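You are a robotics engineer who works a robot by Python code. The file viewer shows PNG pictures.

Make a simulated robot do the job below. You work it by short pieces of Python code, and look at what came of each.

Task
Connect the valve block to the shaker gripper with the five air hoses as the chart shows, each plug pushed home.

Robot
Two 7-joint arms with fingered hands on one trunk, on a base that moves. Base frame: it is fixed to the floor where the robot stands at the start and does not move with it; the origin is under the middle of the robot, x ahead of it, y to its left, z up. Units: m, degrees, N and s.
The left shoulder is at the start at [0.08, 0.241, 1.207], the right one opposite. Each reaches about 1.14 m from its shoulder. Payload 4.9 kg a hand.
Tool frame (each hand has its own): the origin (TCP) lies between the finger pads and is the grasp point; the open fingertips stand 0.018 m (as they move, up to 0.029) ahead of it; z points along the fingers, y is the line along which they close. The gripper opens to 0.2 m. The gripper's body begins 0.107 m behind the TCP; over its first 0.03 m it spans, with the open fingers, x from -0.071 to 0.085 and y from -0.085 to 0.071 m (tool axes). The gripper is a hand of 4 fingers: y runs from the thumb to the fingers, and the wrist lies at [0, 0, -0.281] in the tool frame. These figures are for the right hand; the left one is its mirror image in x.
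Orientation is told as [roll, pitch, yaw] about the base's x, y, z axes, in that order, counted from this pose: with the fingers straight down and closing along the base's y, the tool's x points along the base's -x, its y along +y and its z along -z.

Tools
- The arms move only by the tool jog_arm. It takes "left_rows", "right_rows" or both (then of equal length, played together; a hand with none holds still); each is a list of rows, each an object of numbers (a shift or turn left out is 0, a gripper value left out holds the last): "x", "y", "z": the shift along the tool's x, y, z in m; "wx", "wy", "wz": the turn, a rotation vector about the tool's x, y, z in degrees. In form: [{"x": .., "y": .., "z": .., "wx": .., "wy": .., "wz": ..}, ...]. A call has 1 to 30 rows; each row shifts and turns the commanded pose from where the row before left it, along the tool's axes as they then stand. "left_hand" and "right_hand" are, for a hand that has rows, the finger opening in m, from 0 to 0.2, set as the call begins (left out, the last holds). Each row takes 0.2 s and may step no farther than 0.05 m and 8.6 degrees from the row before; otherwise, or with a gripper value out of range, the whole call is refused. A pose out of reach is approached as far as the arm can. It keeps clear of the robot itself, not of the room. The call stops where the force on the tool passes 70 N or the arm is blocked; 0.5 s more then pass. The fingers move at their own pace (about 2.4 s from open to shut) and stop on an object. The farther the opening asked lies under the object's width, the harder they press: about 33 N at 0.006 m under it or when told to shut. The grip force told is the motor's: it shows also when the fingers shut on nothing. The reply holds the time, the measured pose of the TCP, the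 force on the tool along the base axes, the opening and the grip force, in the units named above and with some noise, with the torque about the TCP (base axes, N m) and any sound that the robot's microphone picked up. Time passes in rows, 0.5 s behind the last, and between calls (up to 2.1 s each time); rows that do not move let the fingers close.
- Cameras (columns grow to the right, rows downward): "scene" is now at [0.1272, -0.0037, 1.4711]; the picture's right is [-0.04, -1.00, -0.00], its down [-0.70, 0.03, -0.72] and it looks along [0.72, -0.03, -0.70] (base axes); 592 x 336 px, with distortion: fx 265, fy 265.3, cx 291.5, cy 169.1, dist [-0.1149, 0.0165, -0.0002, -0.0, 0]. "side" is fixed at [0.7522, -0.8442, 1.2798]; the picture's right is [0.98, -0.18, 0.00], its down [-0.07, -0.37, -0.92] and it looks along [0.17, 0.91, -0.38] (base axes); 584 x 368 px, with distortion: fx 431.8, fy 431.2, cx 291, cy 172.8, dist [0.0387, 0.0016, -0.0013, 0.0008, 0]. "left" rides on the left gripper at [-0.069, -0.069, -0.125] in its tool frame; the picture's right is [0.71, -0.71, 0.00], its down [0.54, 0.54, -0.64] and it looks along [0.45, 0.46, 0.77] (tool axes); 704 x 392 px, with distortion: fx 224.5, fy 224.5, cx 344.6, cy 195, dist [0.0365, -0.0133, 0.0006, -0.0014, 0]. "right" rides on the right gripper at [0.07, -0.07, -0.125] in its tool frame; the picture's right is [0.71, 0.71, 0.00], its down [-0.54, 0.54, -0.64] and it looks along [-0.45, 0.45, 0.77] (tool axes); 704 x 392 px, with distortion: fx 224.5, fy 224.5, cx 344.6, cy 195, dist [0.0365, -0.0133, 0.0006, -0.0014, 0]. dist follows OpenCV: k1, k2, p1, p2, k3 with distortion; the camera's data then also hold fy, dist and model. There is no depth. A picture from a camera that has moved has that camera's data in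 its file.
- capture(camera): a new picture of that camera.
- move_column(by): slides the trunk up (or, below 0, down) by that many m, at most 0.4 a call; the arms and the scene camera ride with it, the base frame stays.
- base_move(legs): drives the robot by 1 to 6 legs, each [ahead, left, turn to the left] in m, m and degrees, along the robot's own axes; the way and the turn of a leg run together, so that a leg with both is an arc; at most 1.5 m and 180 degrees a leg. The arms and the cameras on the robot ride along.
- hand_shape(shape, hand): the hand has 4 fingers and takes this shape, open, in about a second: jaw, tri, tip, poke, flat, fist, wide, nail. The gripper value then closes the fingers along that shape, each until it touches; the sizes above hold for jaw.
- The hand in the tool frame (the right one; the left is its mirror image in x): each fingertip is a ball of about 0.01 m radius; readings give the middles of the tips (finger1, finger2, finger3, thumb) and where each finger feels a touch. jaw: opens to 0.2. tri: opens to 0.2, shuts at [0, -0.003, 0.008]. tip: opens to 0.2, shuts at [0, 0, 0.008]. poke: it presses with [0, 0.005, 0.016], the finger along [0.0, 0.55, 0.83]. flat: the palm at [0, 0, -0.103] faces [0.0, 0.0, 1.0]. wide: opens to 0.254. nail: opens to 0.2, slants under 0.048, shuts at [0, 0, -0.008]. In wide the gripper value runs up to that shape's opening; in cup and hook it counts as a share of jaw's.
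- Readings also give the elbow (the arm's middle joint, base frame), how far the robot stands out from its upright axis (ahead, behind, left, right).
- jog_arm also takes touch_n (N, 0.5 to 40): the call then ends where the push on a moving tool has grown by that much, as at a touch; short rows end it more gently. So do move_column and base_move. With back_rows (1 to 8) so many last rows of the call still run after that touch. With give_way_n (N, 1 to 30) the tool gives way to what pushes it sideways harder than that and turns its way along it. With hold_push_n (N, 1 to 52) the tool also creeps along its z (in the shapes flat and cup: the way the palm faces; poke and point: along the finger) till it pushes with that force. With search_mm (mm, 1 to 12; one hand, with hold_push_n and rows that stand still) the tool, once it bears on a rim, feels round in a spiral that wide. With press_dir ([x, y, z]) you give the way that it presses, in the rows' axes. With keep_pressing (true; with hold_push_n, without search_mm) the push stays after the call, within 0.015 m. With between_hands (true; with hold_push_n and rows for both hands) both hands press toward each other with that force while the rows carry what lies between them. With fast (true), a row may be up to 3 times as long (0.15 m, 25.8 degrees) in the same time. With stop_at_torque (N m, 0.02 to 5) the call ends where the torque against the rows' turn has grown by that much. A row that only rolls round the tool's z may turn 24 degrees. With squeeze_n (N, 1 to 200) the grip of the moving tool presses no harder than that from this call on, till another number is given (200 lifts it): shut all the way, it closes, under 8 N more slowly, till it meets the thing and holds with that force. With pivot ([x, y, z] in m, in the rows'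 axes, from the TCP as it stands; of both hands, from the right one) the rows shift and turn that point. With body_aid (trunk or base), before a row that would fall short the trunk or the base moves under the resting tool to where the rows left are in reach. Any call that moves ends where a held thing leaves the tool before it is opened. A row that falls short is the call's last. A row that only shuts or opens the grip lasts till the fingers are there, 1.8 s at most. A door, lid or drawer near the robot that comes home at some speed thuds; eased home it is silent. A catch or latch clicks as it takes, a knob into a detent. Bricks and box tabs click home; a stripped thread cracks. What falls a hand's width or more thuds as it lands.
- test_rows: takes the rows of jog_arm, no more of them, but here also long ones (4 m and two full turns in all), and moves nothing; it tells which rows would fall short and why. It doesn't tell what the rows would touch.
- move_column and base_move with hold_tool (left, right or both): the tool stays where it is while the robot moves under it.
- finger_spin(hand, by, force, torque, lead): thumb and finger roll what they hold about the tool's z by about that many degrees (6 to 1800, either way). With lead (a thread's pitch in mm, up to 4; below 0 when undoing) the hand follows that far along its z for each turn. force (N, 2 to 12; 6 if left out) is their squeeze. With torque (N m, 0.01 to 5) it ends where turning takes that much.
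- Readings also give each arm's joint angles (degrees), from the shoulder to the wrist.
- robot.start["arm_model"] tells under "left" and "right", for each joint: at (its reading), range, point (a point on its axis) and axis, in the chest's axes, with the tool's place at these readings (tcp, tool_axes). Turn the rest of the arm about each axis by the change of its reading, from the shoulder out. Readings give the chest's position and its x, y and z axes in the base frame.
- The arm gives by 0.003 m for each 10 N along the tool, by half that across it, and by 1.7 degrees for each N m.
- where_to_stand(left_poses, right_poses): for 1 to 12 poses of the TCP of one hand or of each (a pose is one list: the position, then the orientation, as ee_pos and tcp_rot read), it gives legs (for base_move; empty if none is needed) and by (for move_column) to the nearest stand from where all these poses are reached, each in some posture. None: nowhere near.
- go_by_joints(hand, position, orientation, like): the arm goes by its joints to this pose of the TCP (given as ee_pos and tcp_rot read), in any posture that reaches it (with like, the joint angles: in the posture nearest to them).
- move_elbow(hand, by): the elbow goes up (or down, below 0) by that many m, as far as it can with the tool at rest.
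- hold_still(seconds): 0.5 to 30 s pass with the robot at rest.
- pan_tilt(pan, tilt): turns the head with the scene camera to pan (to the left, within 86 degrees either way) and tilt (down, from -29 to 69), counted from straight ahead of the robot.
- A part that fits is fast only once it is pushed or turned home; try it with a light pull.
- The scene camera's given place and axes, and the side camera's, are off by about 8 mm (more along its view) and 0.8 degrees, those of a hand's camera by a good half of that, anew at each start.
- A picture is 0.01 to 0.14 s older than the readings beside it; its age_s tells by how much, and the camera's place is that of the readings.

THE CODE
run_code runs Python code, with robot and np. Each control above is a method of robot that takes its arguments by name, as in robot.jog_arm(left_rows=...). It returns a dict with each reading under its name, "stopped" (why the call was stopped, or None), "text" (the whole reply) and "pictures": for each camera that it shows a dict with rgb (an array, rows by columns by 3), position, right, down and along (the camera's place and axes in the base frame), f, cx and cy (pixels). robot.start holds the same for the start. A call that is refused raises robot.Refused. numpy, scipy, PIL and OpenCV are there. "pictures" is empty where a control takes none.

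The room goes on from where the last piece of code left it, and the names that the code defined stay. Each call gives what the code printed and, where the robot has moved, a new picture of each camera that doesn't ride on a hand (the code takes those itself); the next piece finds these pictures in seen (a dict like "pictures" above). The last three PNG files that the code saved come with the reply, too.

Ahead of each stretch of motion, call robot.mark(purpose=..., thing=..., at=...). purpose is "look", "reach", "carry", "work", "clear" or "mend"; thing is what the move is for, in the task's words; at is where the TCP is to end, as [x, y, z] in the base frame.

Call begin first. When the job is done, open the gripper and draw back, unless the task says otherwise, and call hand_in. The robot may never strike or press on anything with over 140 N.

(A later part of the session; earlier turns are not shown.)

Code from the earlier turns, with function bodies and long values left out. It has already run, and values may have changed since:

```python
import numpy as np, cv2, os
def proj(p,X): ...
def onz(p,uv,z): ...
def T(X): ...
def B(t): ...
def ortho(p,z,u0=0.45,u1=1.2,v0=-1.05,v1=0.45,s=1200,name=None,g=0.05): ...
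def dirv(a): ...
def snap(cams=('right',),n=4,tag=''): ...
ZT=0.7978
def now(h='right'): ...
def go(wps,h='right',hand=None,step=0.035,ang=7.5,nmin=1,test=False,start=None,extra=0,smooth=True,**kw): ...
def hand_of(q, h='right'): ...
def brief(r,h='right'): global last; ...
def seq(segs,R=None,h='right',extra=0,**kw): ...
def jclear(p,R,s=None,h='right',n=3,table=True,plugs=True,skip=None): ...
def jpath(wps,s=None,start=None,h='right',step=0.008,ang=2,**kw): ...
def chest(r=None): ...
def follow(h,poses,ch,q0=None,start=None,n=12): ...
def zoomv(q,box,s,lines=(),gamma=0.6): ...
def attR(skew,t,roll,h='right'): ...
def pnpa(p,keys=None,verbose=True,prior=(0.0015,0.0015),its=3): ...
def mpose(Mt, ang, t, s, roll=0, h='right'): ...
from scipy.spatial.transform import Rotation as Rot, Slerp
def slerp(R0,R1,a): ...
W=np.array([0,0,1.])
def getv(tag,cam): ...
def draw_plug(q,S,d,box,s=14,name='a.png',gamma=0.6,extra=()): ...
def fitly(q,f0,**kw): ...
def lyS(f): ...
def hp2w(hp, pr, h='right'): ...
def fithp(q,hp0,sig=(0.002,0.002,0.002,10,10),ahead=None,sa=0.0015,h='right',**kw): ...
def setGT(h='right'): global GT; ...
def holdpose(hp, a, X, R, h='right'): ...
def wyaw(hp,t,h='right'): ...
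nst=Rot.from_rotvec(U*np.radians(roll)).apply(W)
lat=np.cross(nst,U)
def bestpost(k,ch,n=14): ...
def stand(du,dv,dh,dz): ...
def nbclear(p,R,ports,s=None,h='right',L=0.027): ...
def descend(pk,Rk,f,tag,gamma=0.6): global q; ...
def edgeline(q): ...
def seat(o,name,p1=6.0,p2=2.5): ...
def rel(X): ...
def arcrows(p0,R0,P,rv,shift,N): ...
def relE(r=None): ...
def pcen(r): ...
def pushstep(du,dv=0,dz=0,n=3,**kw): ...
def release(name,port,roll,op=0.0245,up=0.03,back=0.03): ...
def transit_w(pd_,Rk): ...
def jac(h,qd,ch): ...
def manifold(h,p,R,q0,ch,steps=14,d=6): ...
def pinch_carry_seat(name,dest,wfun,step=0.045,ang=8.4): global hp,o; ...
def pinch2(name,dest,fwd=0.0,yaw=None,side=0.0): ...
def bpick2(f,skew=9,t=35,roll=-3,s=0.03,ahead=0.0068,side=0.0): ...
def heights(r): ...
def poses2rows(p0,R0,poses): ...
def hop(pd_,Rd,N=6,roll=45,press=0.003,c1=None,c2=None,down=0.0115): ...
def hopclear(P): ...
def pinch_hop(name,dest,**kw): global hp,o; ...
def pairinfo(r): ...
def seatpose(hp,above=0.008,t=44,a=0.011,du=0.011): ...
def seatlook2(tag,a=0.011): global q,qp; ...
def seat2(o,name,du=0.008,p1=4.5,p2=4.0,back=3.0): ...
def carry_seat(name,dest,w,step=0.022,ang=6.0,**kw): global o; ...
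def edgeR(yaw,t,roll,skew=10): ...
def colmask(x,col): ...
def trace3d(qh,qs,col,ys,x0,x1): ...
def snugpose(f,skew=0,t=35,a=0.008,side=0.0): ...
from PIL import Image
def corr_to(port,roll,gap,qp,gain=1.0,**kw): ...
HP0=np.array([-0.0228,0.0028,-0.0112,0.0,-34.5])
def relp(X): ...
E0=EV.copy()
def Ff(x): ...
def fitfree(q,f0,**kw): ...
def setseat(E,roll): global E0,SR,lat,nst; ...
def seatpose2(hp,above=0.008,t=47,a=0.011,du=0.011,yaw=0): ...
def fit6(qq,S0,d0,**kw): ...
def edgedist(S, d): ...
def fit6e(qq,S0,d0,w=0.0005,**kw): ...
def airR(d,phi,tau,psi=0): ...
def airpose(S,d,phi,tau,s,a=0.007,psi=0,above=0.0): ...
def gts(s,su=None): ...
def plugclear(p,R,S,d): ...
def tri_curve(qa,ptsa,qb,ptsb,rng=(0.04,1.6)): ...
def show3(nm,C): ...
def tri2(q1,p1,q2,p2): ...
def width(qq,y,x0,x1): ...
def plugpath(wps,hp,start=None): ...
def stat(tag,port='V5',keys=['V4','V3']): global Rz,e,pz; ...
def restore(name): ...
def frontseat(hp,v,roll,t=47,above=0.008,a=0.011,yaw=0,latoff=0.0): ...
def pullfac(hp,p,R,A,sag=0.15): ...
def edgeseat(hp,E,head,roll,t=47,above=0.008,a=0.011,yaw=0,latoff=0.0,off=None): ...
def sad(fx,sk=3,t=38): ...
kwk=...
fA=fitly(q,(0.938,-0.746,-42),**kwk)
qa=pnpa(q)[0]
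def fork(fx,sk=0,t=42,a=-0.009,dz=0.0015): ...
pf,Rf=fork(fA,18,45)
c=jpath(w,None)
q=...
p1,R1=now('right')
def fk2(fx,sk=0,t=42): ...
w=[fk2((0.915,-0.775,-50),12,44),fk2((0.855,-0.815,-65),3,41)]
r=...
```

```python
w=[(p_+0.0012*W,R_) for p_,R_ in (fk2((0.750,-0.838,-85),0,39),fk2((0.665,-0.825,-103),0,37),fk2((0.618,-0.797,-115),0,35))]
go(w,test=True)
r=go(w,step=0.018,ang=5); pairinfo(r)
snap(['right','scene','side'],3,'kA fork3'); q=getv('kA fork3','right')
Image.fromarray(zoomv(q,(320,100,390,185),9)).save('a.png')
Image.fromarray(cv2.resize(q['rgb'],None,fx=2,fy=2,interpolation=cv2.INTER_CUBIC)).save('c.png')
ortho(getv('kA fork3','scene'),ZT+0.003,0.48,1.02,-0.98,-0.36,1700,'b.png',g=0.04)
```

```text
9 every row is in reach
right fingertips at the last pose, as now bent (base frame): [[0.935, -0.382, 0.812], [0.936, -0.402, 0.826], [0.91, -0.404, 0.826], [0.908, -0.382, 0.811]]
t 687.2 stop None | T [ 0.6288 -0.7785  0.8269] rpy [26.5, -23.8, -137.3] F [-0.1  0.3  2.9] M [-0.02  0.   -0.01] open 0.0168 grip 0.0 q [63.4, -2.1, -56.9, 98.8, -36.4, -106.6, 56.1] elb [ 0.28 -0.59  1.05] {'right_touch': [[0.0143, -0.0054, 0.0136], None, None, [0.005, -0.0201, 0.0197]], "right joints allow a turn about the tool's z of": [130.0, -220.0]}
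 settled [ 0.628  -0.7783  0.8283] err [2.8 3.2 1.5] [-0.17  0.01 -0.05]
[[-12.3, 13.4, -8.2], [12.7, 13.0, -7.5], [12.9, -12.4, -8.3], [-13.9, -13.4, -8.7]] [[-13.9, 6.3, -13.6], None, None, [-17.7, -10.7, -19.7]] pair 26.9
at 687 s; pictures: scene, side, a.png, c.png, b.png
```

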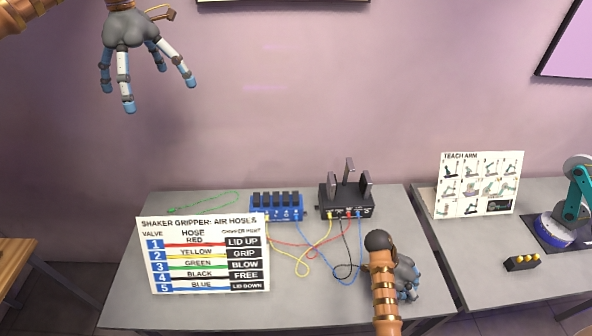

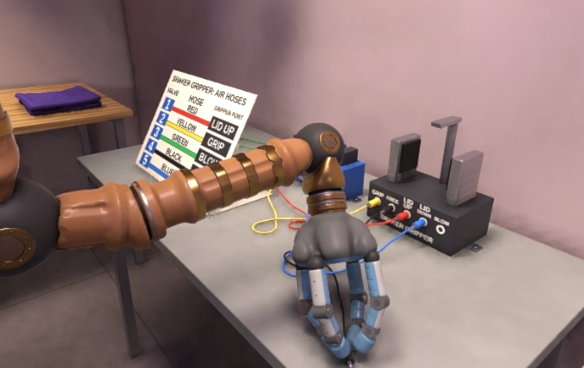

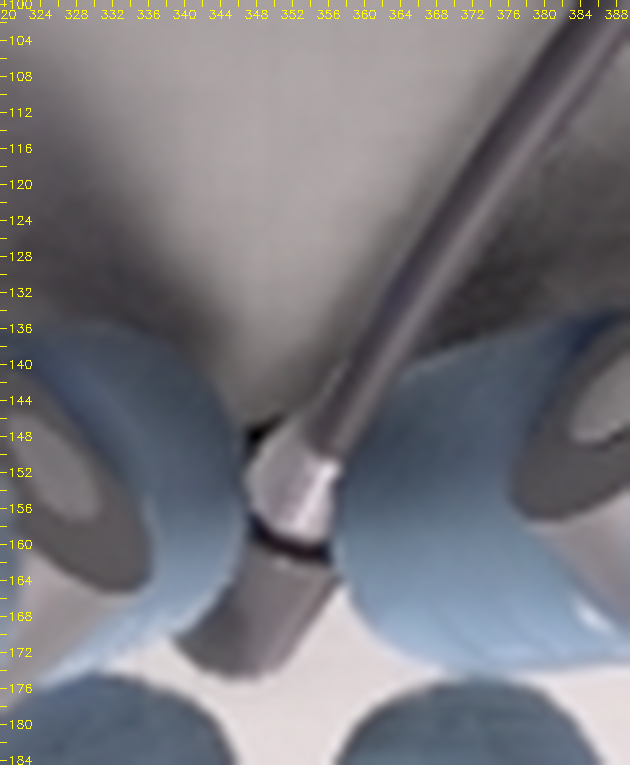

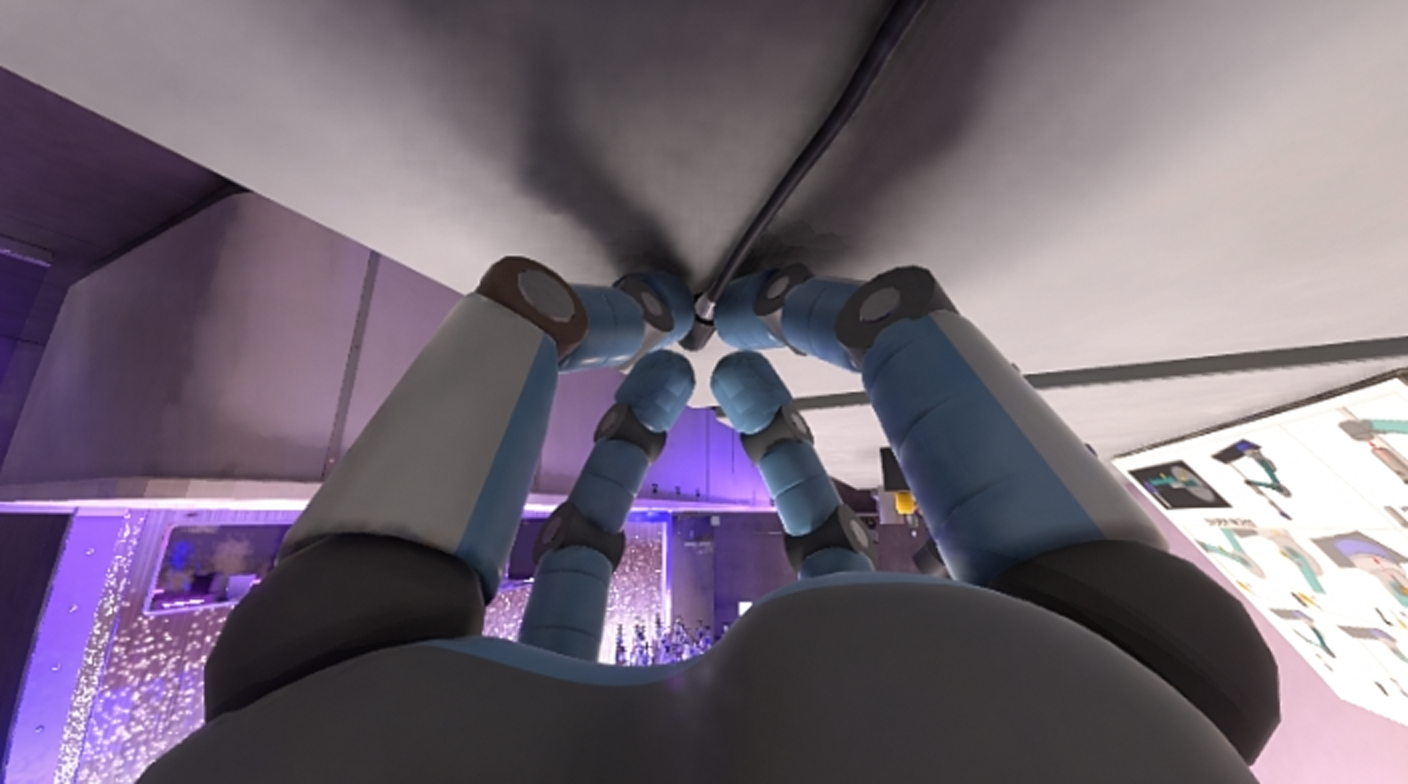

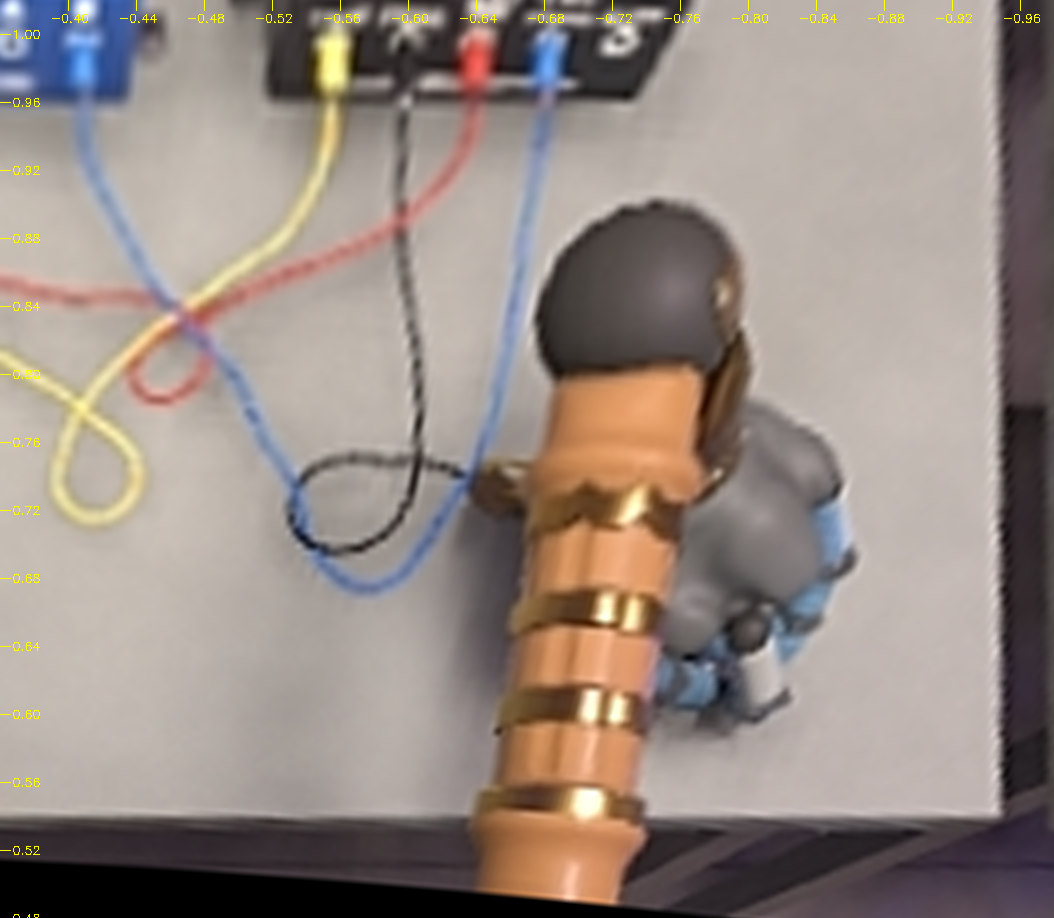

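```python
p1,R1=now('right')
pk,Rk=snugpose((0.628,-0.802,-112),t=35,a=0.010)
robot.mark(purpose='reach',thing='second black hose plug',at=pk.tolist())
r=go([(p1+0.012*W,R1),(pk+0.016*W,Rk)],hand=0.023,step=0.008,ang=5,extra=1); pairinfo(r)
snap(['right','scene'],4,'kA over8'); q=getv('kA over8','right')
Image.fromarray(cv2.resize(q['rgb'],None,fx=2,fy=2,interpolation=cv2.INTER_CUBIC)).save('c.png')
Image.fromarray(zoomv(q,(320,80,440,180),9)).save('a.png')
```

```text
t 689.1 stop None | T [ 0.6245 -0.8064  0.8387] rpy [25.9, -23.6, -134.1] F [-0.6  0.4  1.1] M [0.   0.01 0.01] open 0.023 grip 0.1 q [64.5, -3.7, -53.4, 101.6, -37.8, -103.5, 48.4] elb [ 0.27 -0.58  1.04] {"right joints allow a turn about the tool's z of": [140.0, -220.0]}
 settled [ 0.6242 -0.8074  0.8395] err [-2.  -1.2 -1.8] [ 0.33 -0.2   0.04]
[[-15.8, 15.5, -8.0], [14.6, 14.6, -7.9], [14.9, -14.9, -8.2], [-15.1, -16.5, -7.9]] [] pair 32.0
at 689 s; pictures: scene, side, c.png, a.png
```

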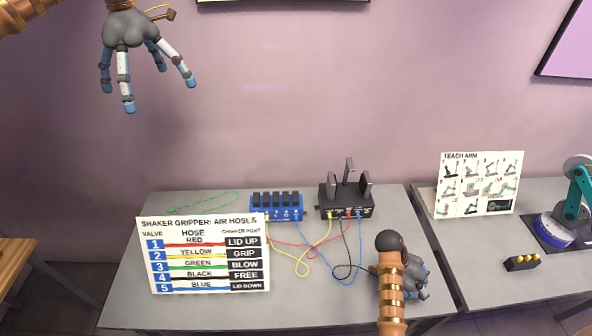

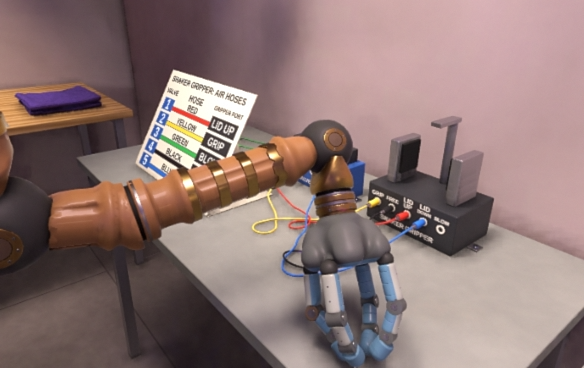

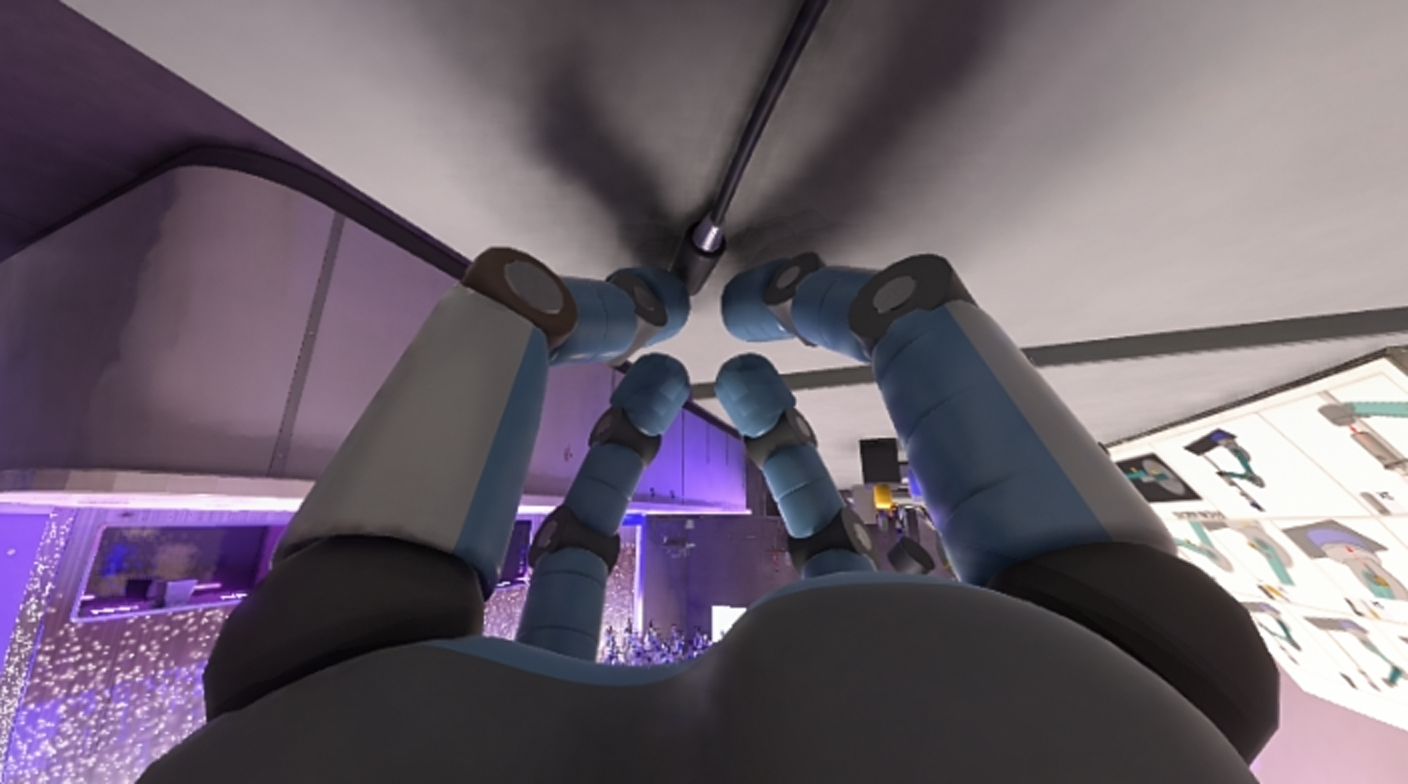

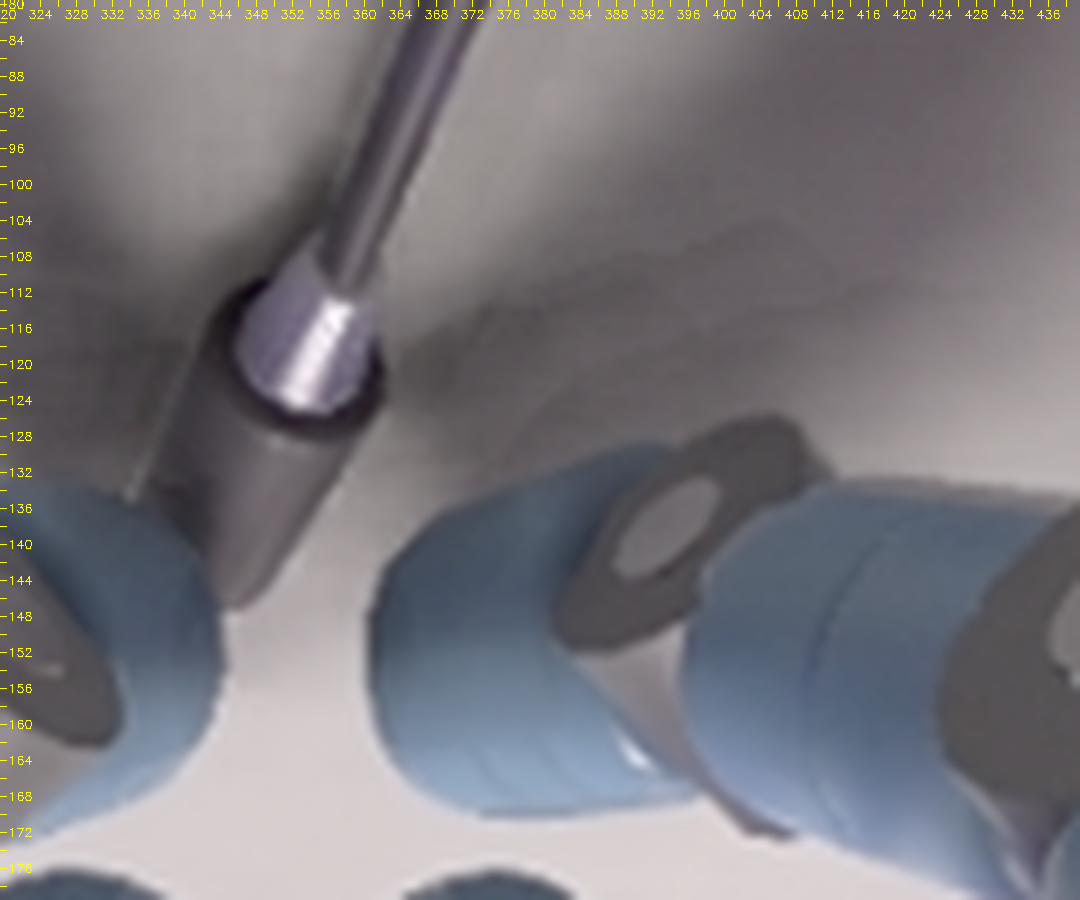

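```python
kwk=dict(rear=[(342.5,116),(345,112),(349,110.5),(362.3,122),(360,126.5),(354,128.3),(348,126.5)],sides=[(340,122),(336,130.5),(357,132.5),(352,140.5)],front=[(345,147.6),(347.8,146)],tailroot=[(345.6,118.5),(347.5,123),(353,125.4),(358.5,123.5),(360.5,119)],tailend=(358,109.5))
f1=fitly(q,(0.622,-0.80,-125),**kwk); f2=fitfree(q,f1,**kwk)
draw_plug(q,*lyS(f1),(325,100,375,160),s=12)
def edgepts(q,xs,y0,y1,sign=1):
    g=q['rgb'].astype(float)[...,1]; out=[]
    for x in xs:
        c=cv2.GaussianBlur(g[:,x-1:x+2].mean(1)[:,None],(1,3),0).ravel(); d=sign*(c[2:]-c[:-2]); a,b=(y0(x),y1(x)) if callable(y0) else (y0,y1)
        a=max(int(a),1); i=a+np.argmax(d[a:int(b)]); sub=0.5*(d[i-1]-d[i+1])/(d[i-1]-2*d[i]+d[i+1]); out.append((x,i+1+sub))
    return out
ep=edgepts(q,range(40,225,20),lambda x:0.607*(x-18)-10,lambda x:0.607*(x-18)+14,-1)
print(np.round([T(onz(q,e_,ZT))[:2] for e_ in ep],4).tolist())
p1,R1=now('right')
for sk in (0,6,10):
    pk2,Rk2=snugpose(f1,skew=sk,t=35,a=0.0095); print(sk,np.round(T(pk2-p1)*1000,1),follow('right',[(pk2,Rk2)],chest(last))[0][:3]); go([(pk2,Rk2)],test=True)
```

```text
fit [   0.6259   -0.7941 -127.3666] res [-0.58 -0.34 -0.42 -0.5  -0.06 -0.19 -0.47 -0.36 -0.47 -0.69 -0.48  0.36 -0.21  0.04  0.28 -0.24 -0.29  0.74  0.15 -0.77]
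[ 0.6259 -0.7941] yaw -127.4 pitch 0.0 [-0.58 -0.35 -0.41 -0.49 -0.05 -0.18 -0.46 -0.36 -0.47 -0.69 -0.48  0.36 -0.2   0.04  0.28 -0.25 -0.3   0.74  0.17 -0.76]
[[0.5445, -0.6824], [0.5445, -0.6881], [0.5445, -0.6941], [0.5445, -0.7006], [0.5445, -0.7078], [0.5443, -0.7158], [0.5444, -0.7249], [0.5442, -0.7354], [0.5442, -0.7475], [0.5442, -0.7618]]
0 [ -0.8  10.1 -14.2] (np.float64(0.0), 1, [59, 5, -54, 94, -28, -114, 69])
3 every row is in reach
right fingertips at the last pose, as now bent (base frame): [[0.945, -0.399, 0.808], [0.941, -0.424, 0.826], [0.911, -0.419, 0.826], [0.914, -0.394, 0.809]]
6 [ -0.1   9.6 -14.2] (np.float64(0.1), 5, [63, 2, -56, 96, -32, -110, 62])
2 every row is in reach
right fingertips at the last pose, as now bent (base frame): [[0.945, -0.397, 0.808], [0.943, -0.422, 0.826], [0.914, -0.421, 0.826], [0.914, -0.396, 0.809]]
10 [  0.3   9.4 -14.2] (np.float64(0.0), 8, [63, 0, -56, 97, -34, -107, 57])
1 every row is in reach
right fingertips at the last pose, as now bent (base frame): [[0.945, -0.396, 0.809], [0.945, -0.421, 0.826], [0.915, -0.422, 0.826], [0.914, -0.397, 0.809]]
at 689 s; pictures: scene, side, a.png
```

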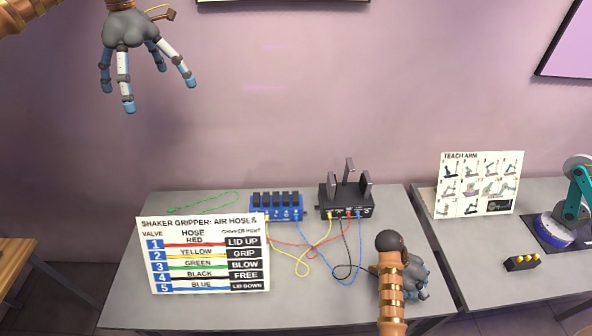

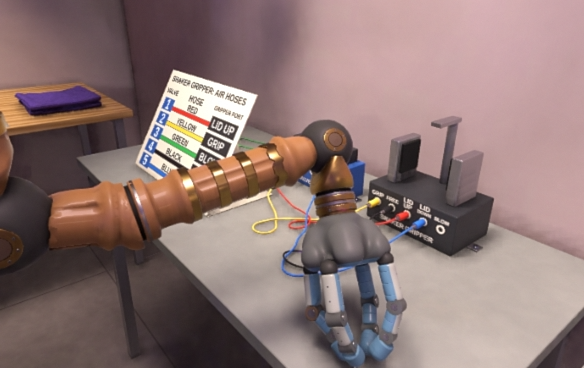

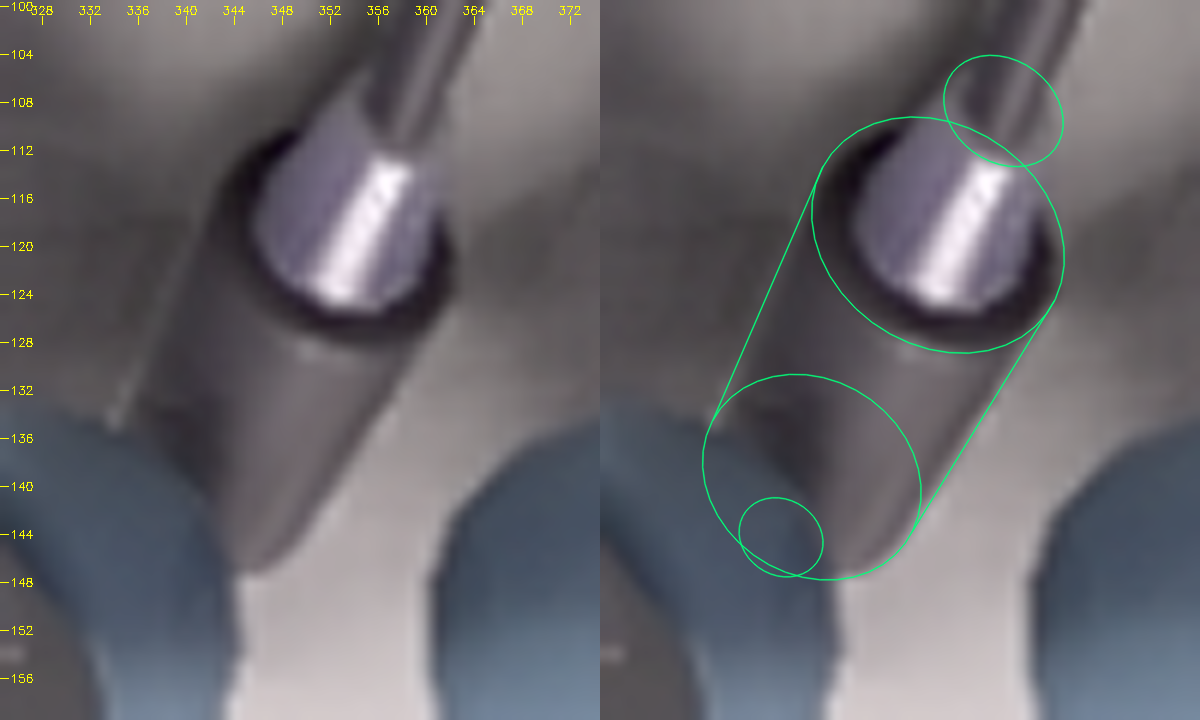

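```python
pk2,Rk2=snugpose(f1,skew=5,t=35,a=0.0095)
r=go([(pk2+0.0110*W,Rk2)],step=0.006,ang=4,extra=1); pairinfo(r)
snap(['right'],4,'kA over9'); q=getv('kA over9','right')
draw_plug(q,*lyS(f1),(330,110,380,165),s=13)
p1,R1=now('right'); print(np.round(T(pk2-p1)*1000,1))
```

```text
t 690.4 stop None | T [ 0.6259 -0.798   0.835 ] rpy [26.2, -23.9, -144.7] F [ 0.4 -0.1 -0.4] M [ 0.08  0.   -0.01] open 0.023 grip 0.1 q [62.2, 2.2, -55.6, 97.3, -31.6, -111.7, 62.2] elb [ 0.3  -0.61  1.05] {"right joints allow a turn about the tool's z of": [110.0, -240.0]}
 settled [ 0.6246 -0.7978  0.8359] err [ 0.6 -0.  -0.4] [0.08 0.04 0.  ]
[[-15.8, 15.5, -8.0], [14.6, 14.6, -7.9], [14.9, -14.9, -8.2], [-15.1, -16.5, -7.9]] [] pair 32.0
[ -0.6   0.  -10.6]
at 690 s; pictures: scene, side, a.png
```

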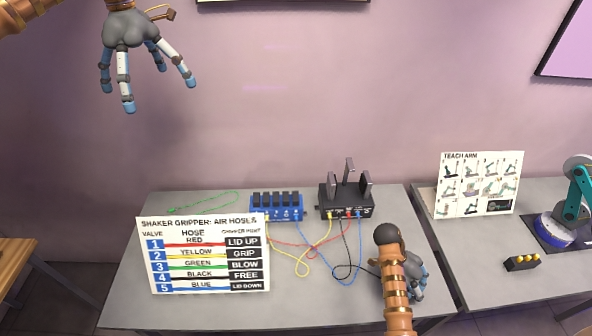

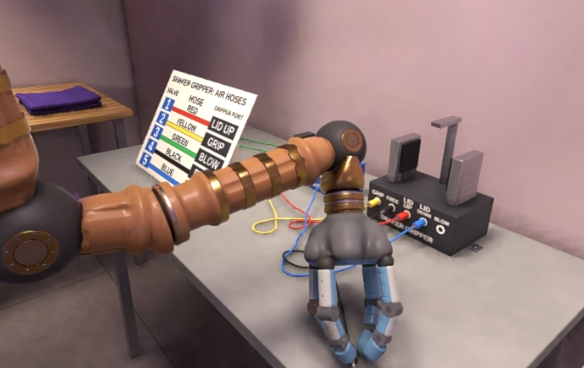

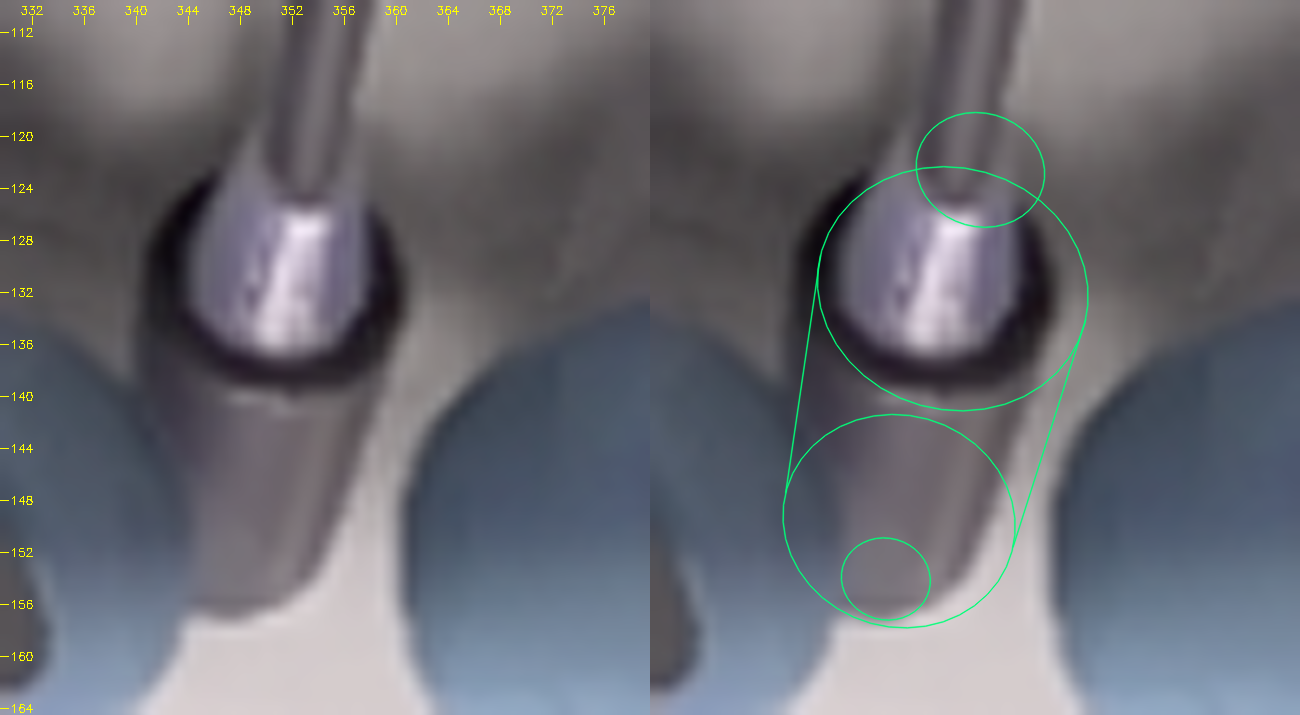

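```python
r=seq([((-1.0,1.5,-3),1),((0,0,-11.5),4)],extra=0); pairinfo(r)
snap(['right'],1,'kA s3')
r=seq([((0,0,0),2),((0,0,2.5),3)],right_hand=0.0125,squeeze_n=10); pairinfo(r)
snap(['right'],2,'kA p3'); q=getv('kA p3','right')
Image.fromarray(np.hstack([zoomv(getv(t_,'right'),(332,125,380,184),11) for t_ in ('kA s3','kA p3')])).save('a.png')
print(T(now('right')[0]))
```

```text
t 691.9 T [ 0.6243 -0.7952  0.824 ] [26.2, -24.0, -144.6] F [-1.4  1.6 12.8] M [0.11 0.05 0.08] open 0.0231 grip 0.1 stop None heard None
   touch [[17.6, -4.2, 13.1], None, None, [6.5, -17.7, 16.2]] tips [[20.8, 1.5, 7.5], [0.0, 20.6, 7.9], [-21.1, 0.0, 8.2], [0.0, -17.8, 6.7]]
[[-13.6, 15.8, -7.5], [14.6, 14.6, -7.9], [14.9, -14.9, -8.2], [-12.6, -12.6, -6.7]] [[-15.4, 9.5, -13.1], None, None, [-17.1, -7.9, -16.2]] pair 28.4
t 693.4 T [ 0.6253 -0.7957  0.8224] [26.3, -24.0, -144.5] F [0.3 0.2 0.3] M [-0.01 -0.03  0.02] open 0.0208 grip 4.8 stop None heard None
   touch [[14.3, -1.0, 6.9], None, None, [3.4, -12.0, 8.1]] tips [[17.9, 4.7, 6.5], [1.5, 10.4, 2.5], [-10.0, -1.4, 4.2], [0.9, -16.6, 6.4]]
[[-9.3, 16.0, -6.5], [6.3, 8.4, -2.5], [6.1, -8.1, -4.2], [-12.4, -11.1, -6.4]] [[-10.8, 9.4, -6.9], None, None, [-10.9, -6.1, -8.1]] pair 27.3
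[ 0.623  -0.7951  0.8233]
at 693 s; pictures: scene, side, a.png
```

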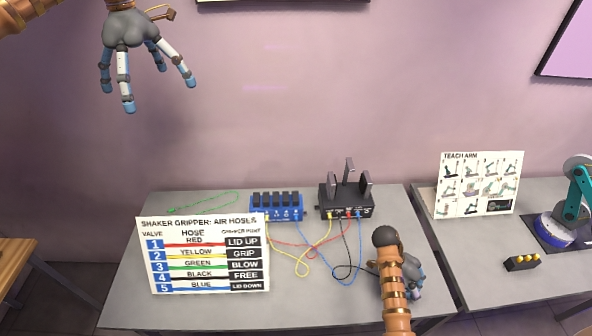

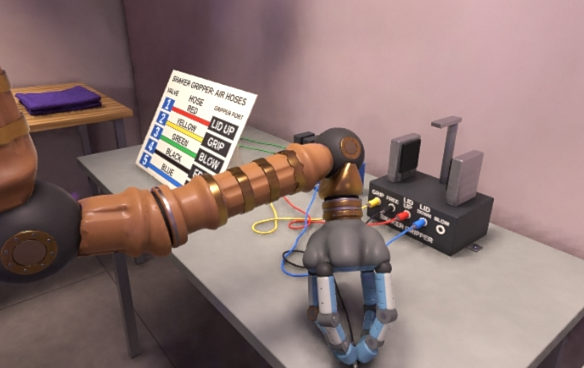

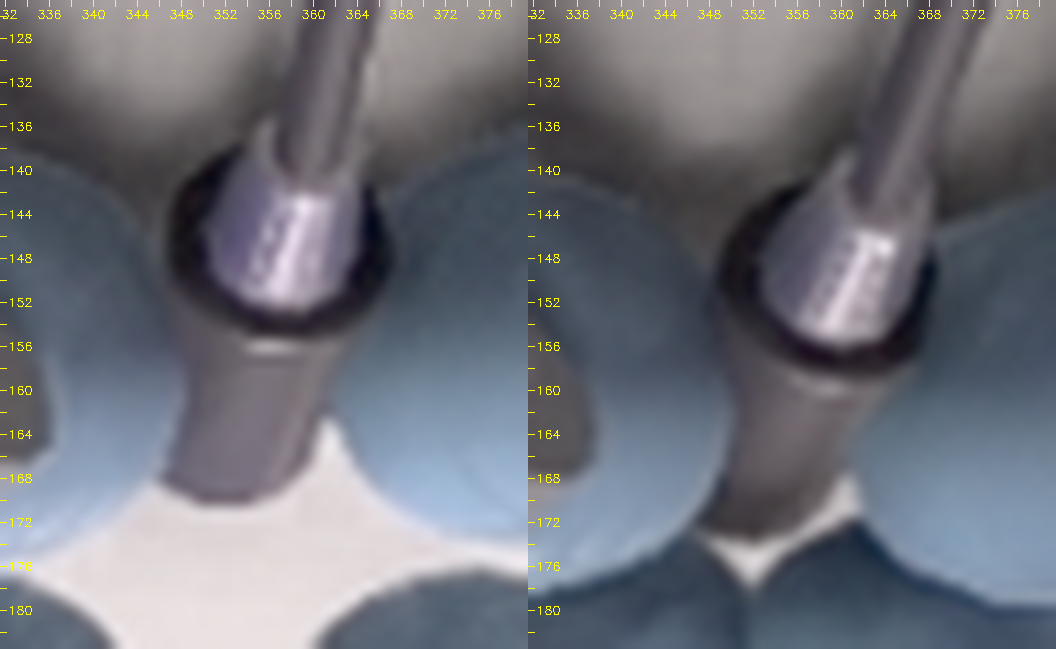

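```python
setGT()
hp=fithp(q,HP0,sig=(0.002,0.002,0.002,15,10),ahead=0.0095,sa=0.001,rear=[(348.7,150),(350.5,144),(355,141),(368.8,150.5),(359,159),(352.5,156.5),(365.5,157)],front=[(347.5,172.3),(350,173.6),(353,174),(356.5,172.3),(359.5,169)],tailroot=[(352.8,149.5),(355,154),(359.5,155.8),(364.2,154.2),(366.5,150)],tailend=(364.3,141))
p1,R1=now('right'); S,d=hp2w(hp,hand_of(q)); print('pinch',np.round(T(S+0.0095*d),4),'raw hand - fk',np.round(T(hand_of(q)[0]-p1)*1000,1))
OFT=p1-hand_of(q)[0]; zax=(S+0.0095*d)[2]
UE=0.5443
def atedge(du,v,head,t,roll,hh=0.0):
    R=Rot.from_rotvec(W*np.radians(head)).as_matrix()@attR(-wyaw(hp,t)[0],t,roll)
    return holdpose(hp,0.0095,B([UE+du,v,zax+hh])+OFT,R)
w=[atedge(0.045,-0.765,-115,36,0),atedge(0.020,-0.738,-99,37,0),atedge(0.004,-0.722,-91,38,3)]
w2=[atedge(0.001,-0.722,-90,42,17),atedge(-0.003,-0.722,-90,47,32,-0.001)]
for p_,R_ in w+w2: print(np.round(T(p_),4),pullfac(hp,p_,R_,[0.74,-0.62,0.80]))
go(w+w2,test=True,step=0.02,ang=5)
for o_ in follow('right',w+w2,chest(last)): print(o_)
```

```text
hp [-22.9   4.6  -7.6 -12.5 -32. ] sd [0.5 0.1 0.9 0.6 0.5] | pinch ahead of shoulder 9.7, axis below tip line 7.4 | world yaw -132.9 pitch 2.3 rms 0.32
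pinch [ 0.6281 -0.7924  0.8043] raw hand - fk [-0. -0.  0.]
[ 0.5853 -0.7688  0.8234] (-0.12, 0.55, 0.191)
[ 0.5615 -0.7425  0.8234] (-0.13, 0.87, 0.199)
[ 0.5451 -0.7265  0.8234] (-0.18, 0.95, 0.208)
[ 0.5374 -0.7252  0.8222] (-0.37, 0.88, 0.211)
[ 0.5287 -0.7235  0.8185] (-0.53, 0.76, 0.213)
16 every row is in reach
right fingertips at the last pose, as now bent (base frame): [[0.825, -0.373, 0.817], [0.818, -0.387, 0.825], [0.809, -0.396, 0.816], [0.807, -0.387, 0.801]]
(np.float64(0.0), 6, [60, -16, -46, 106, -47, -93, 41], [(203, 'table', 'fore'), (299, 'chart', 'fore')], array([ 0.23, -0.5 ,  1.05]))
(np.float64(0.1), 23, [52, -26, -36, 113, -50, -79, 28], [(202, 'table', 'fore'), (300, 'chart', 'fore')], array([ 0.16, -0.45,  1.08]))
(np.float64(0.0), 30, [46, -33, -30, 117, -50, -69, 24], [(199, 'table', 'fore'), (315, 'chart', 'fore')], array([ 0.11, -0.43,  1.1 ]))
(np.float64(0.0), 26, [42, -40, -24, 117, -57, -49, 40], [(185, 'table', 'fore'), (334, 'chart', 'fore')], array([ 0.07, -0.41,  1.13]))
(np.float64(0.0), 22, [43, -44, -20, 111, -81, -32, 73], [(167, 'table', 'fore'), (337, 'chart', 'fore')], array([ 0.05, -0.39,  1.15]))
at 693 s; pictures: scene, side
```

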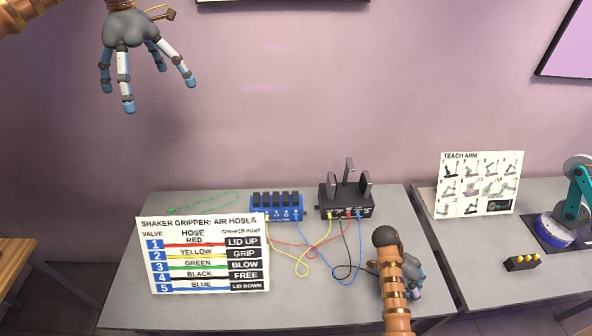

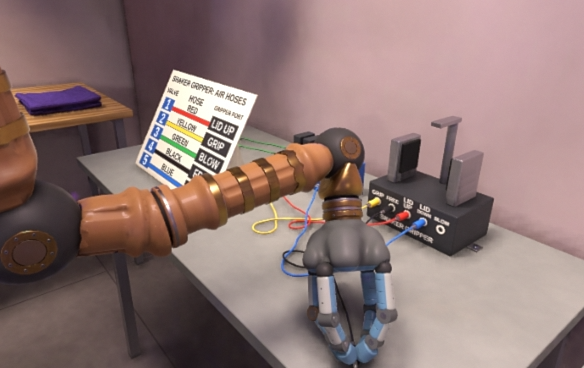

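```python
w=[atedge(0.047,-0.765,-115,36,0),atedge(0.024,-0.740,-101,37,0),atedge(0.011,-0.728,-94,38,1)]
robot.mark(purpose='carry',thing='second black hose plug to valve 4, by way of the table edge',at=w2[-1][0].tolist())
r=go(w,step=0.009,ang=4); pairinfo(r)
snap(['right'],3,'kA edge1'); q=getv('kA edge1','right')
el=[np.array(proj(q,np.array([B([UE,v_,ZT]) for v_ in np.linspace(-0.62,-0.90,30)]))).reshape(-1,2)]
draw_plug(q,*hp2w(hp,hand_of(q)),(320,100,385,185),s=10,extra=el)
Image.fromarray(cv2.resize(q['rgb'],None,fx=2,fy=2,interpolation=cv2.INTER_CUBIC)).save('c.png')
```

```text
t 698.3 stop None | T [ 0.5527 -0.7334  0.8241] rpy [30.0, -25.2, -107.1] F [-1.3 -0.5  2.4] M [ 0.01 -0.    0.02] open 0.0182 grip 5.5 q [14.2, -23.6, -13.7, 115.6, -43.2, -86.0, 37.6] elb [ 0.11 -0.55  1.07] {'right_touch': [[0.0117, -0.0004, 0.0073], None, None, [0.0034, -0.0118, 0.0109]], "right joints allow a turn about the tool's z of": [0.0, -280.0]}
 settled [ 0.5521 -0.7335  0.8249] err [-0.5 -1.2  1.4] [-0.16 -0.06  0.06]
[[-7.2, 14.1, -5.9], [7.5, 8.8, -3.4], [6.1, -8.1, -4.2], [-12.4, -11.1, -6.4]] [[-8.6, 8.0, -7.3], None, None, [-10.7, -5.9, -10.9]] pair 25.8
at 699 s; pictures: scene, side, a.png, c.png
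```

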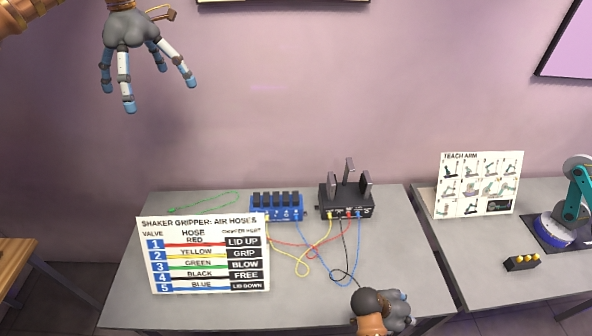

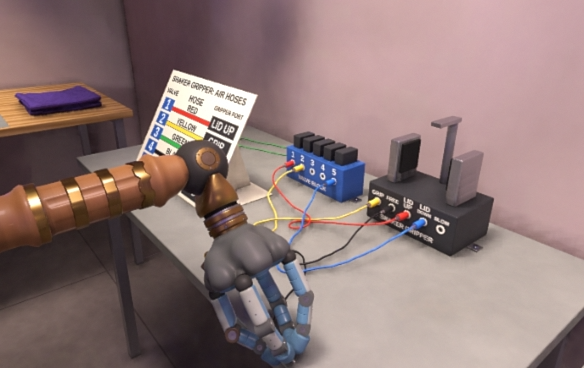

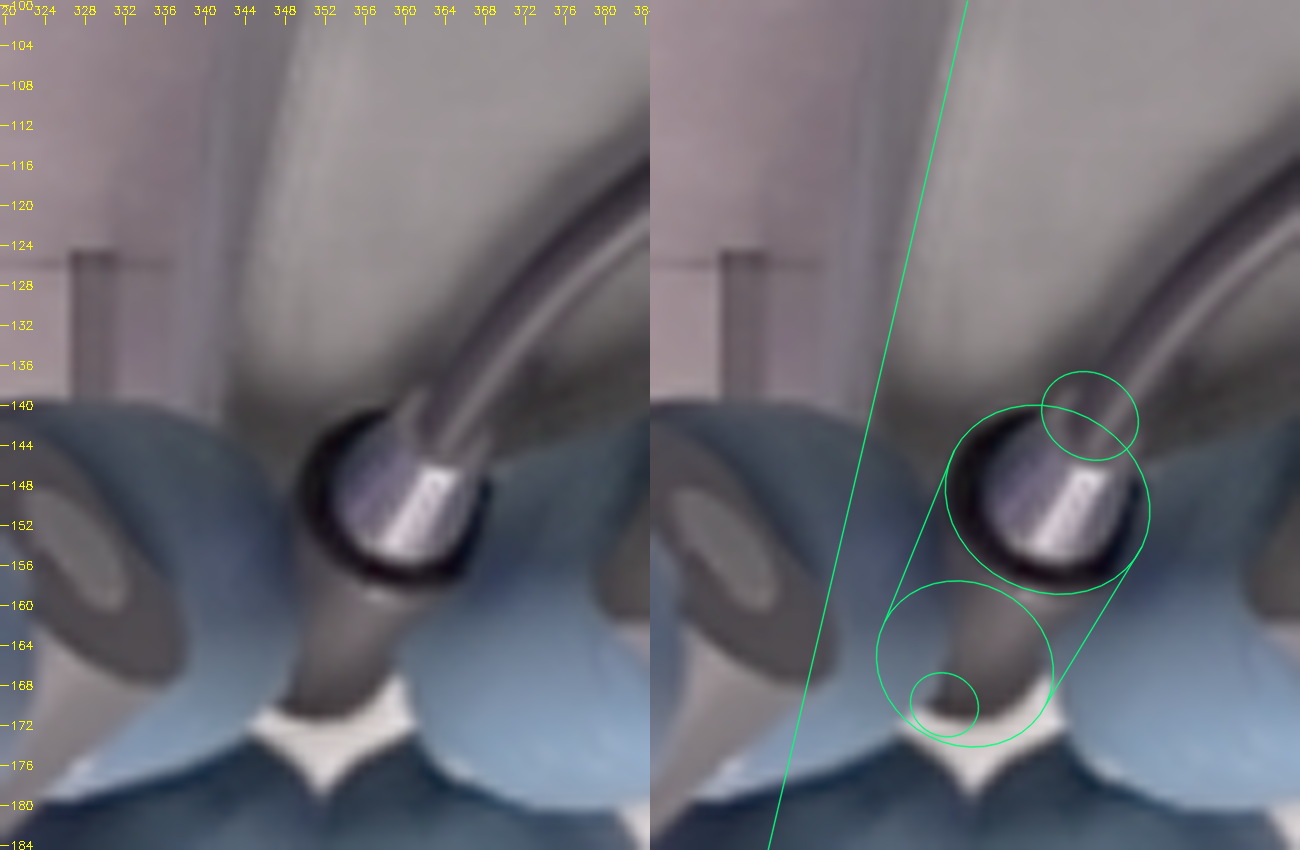

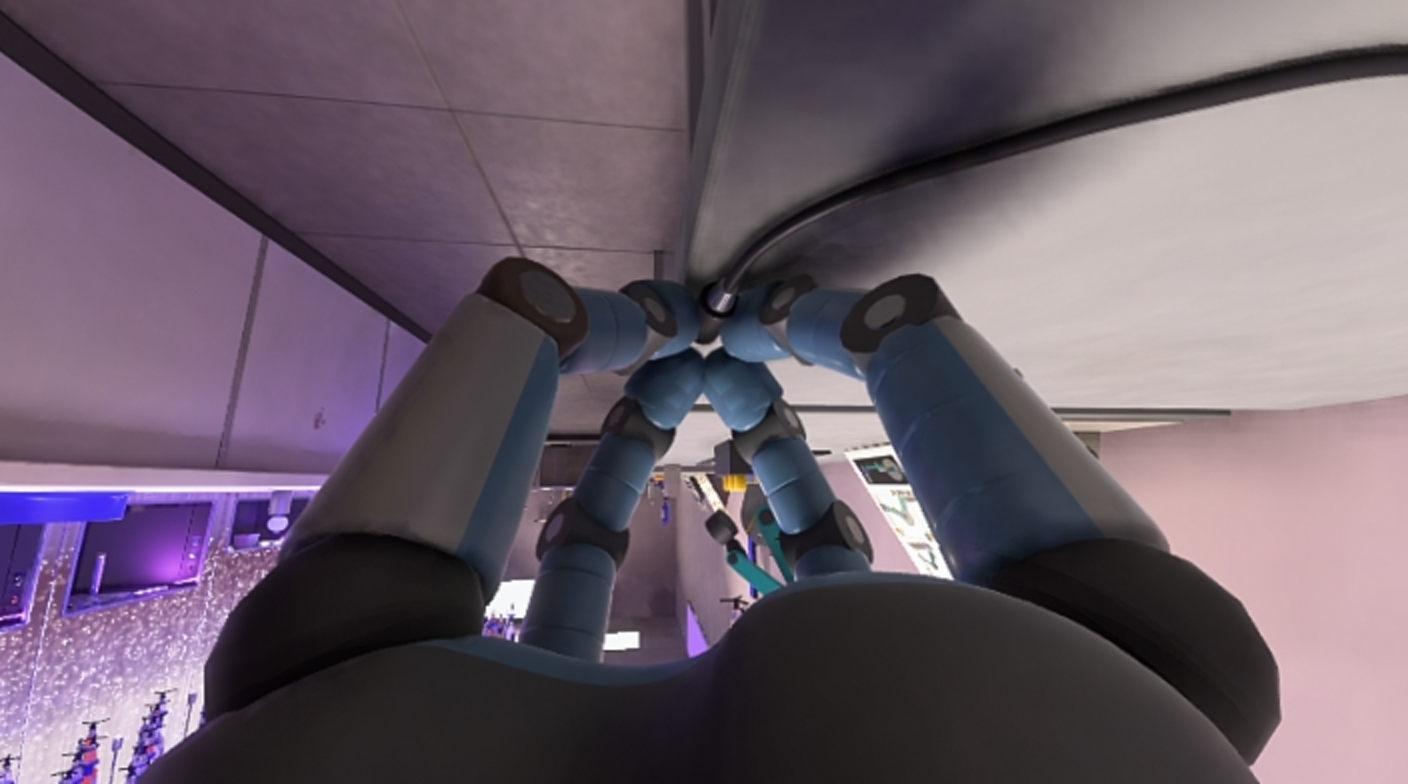

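```python
setGT()
hp=fithp(q,hp,sig=(0.002,0.002,0.002,15,10),ahead=0.0095,sa=0.001,rear=[(349,149.5),(350.8,144),(355,141),(368.8,150.5),(359,158.8),(352.5,156.3),(365.5,156.8)],front=[(347,170),(350,171.3),(353,171.6),(356.5,170),(359,167)],tailroot=[(352.8,149.5),(355,154),(359.5,155.8),(364.2,154.2),(366.5,150)],tailend=(364.3,141.8))
S,d=hp2w(hp,hand_of(q)); print('pinch',np.round(T(S+0.0095*d),4)); zax=(S+0.0095*d)[2]
w2=[atedge(0.005,-0.726,-91,39,7),atedge(0.0015,-0.725,-90,42,18),atedge(-0.002,-0.725,-90,46,30,-0.0003)]
go(w2,test=True,step=0.004,ang=4)
r=go(w2,step=0.004,ang=4); pairinfo(r)
def setedge(E,head,roll):
    global E0,nst,lat,SR,FW
    a_=np.radians(roll); lf=dirv(head+90); E0=B(E); FW=dirv(head); nst=-lf*np.sin(a_)+W*np.cos(a_); lat=lf*np.cos(a_)+W*np.sin(a_); SR=roll
setedge([UE,-0.725,ZT],-90,30); print('Fn %.1f Fl %.1f'%(np.dot(r['right_force'],nst),np.dot(r['right_force'],lat)))
snap(['right'],3,'kA edge2'); q=getv('kA edge2','right')
el=[np.array(proj(q,np.array([B([UE,v_,ZT]) for v_ in np.linspace(-0.62,-0.90,30)]))).reshape(-1,2)]
draw_plug(q,*hp2w(hp,hand_of(q)),(320,100,385,185),s=10,extra=el)
S,d=hp2w(hp,hand_of(q)); P=S+0.0095*d; print(np.round([(P-E0)@nst,(P-E0)@lat],4))
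```

```text
hp [-22.6   4.8  -8.4 -13.6 -35.9] sd [0.5 0.1 0.9 0.7 0.5] | pinch ahead of shoulder 9.4, axis below tip line 9.4 | world yaw -94.4 pitch 1.5 rms 0.27
pinch [ 0.5552 -0.73    0.8049]
10 every row is in reach
right fingertips at the last pose, as now bent (base frame): [[0.827, -0.375, 0.817], [0.823, -0.388, 0.826], [0.811, -0.398, 0.817], [0.808, -0.387, 0.802]]
t 700.0 stop stopped in row 1 (right hand): the arm was blocked (hand on something outside); the commanded pose is now the measured one | T [ 0.5536 -0.7336  0.8242] rpy [30.0, -25.2, -107.1] F [ 0.2 -0.5  0.9] M [ 0.05  0.03 -0.02] open 0.0166 grip 7.0 q [14.2, -23.6, -13.7, 115.8, -43.2, -86.1, 37.5] elb [ 0.11 -0.55  1.07] {'right_touch': [[0.013, 0.0002, 0.0081], None, None, [0.0049, -0.013, 0.0118]], "right joints allow a turn about the tool's z of": [0.0, -280.0], 'stops so far': 1, 'stopped in row 1 (right hand)': 'the arm was blocked (hand on something outside); the commanded pose is now the measured one'}
 settled [ 0.551  -0.7345  0.825 ] err [21.4 -8.5  4. ] [ 8.69 30.14 -2.31]
[[-7.4, 15.1, -6.7], [8.8, 8.7, -5.6], [6.1, -8.1, -4.2], [-12.0, -12.0, -7.2]] [[-9.1, 9.3, -8.1], None, None, [-12.7, -5.7, -11.8]] pair 27.5
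Fn 0.7 Fl 0.6
[0.0012 0.0118]
at 700 s; pictures: scene, side, a.png
```

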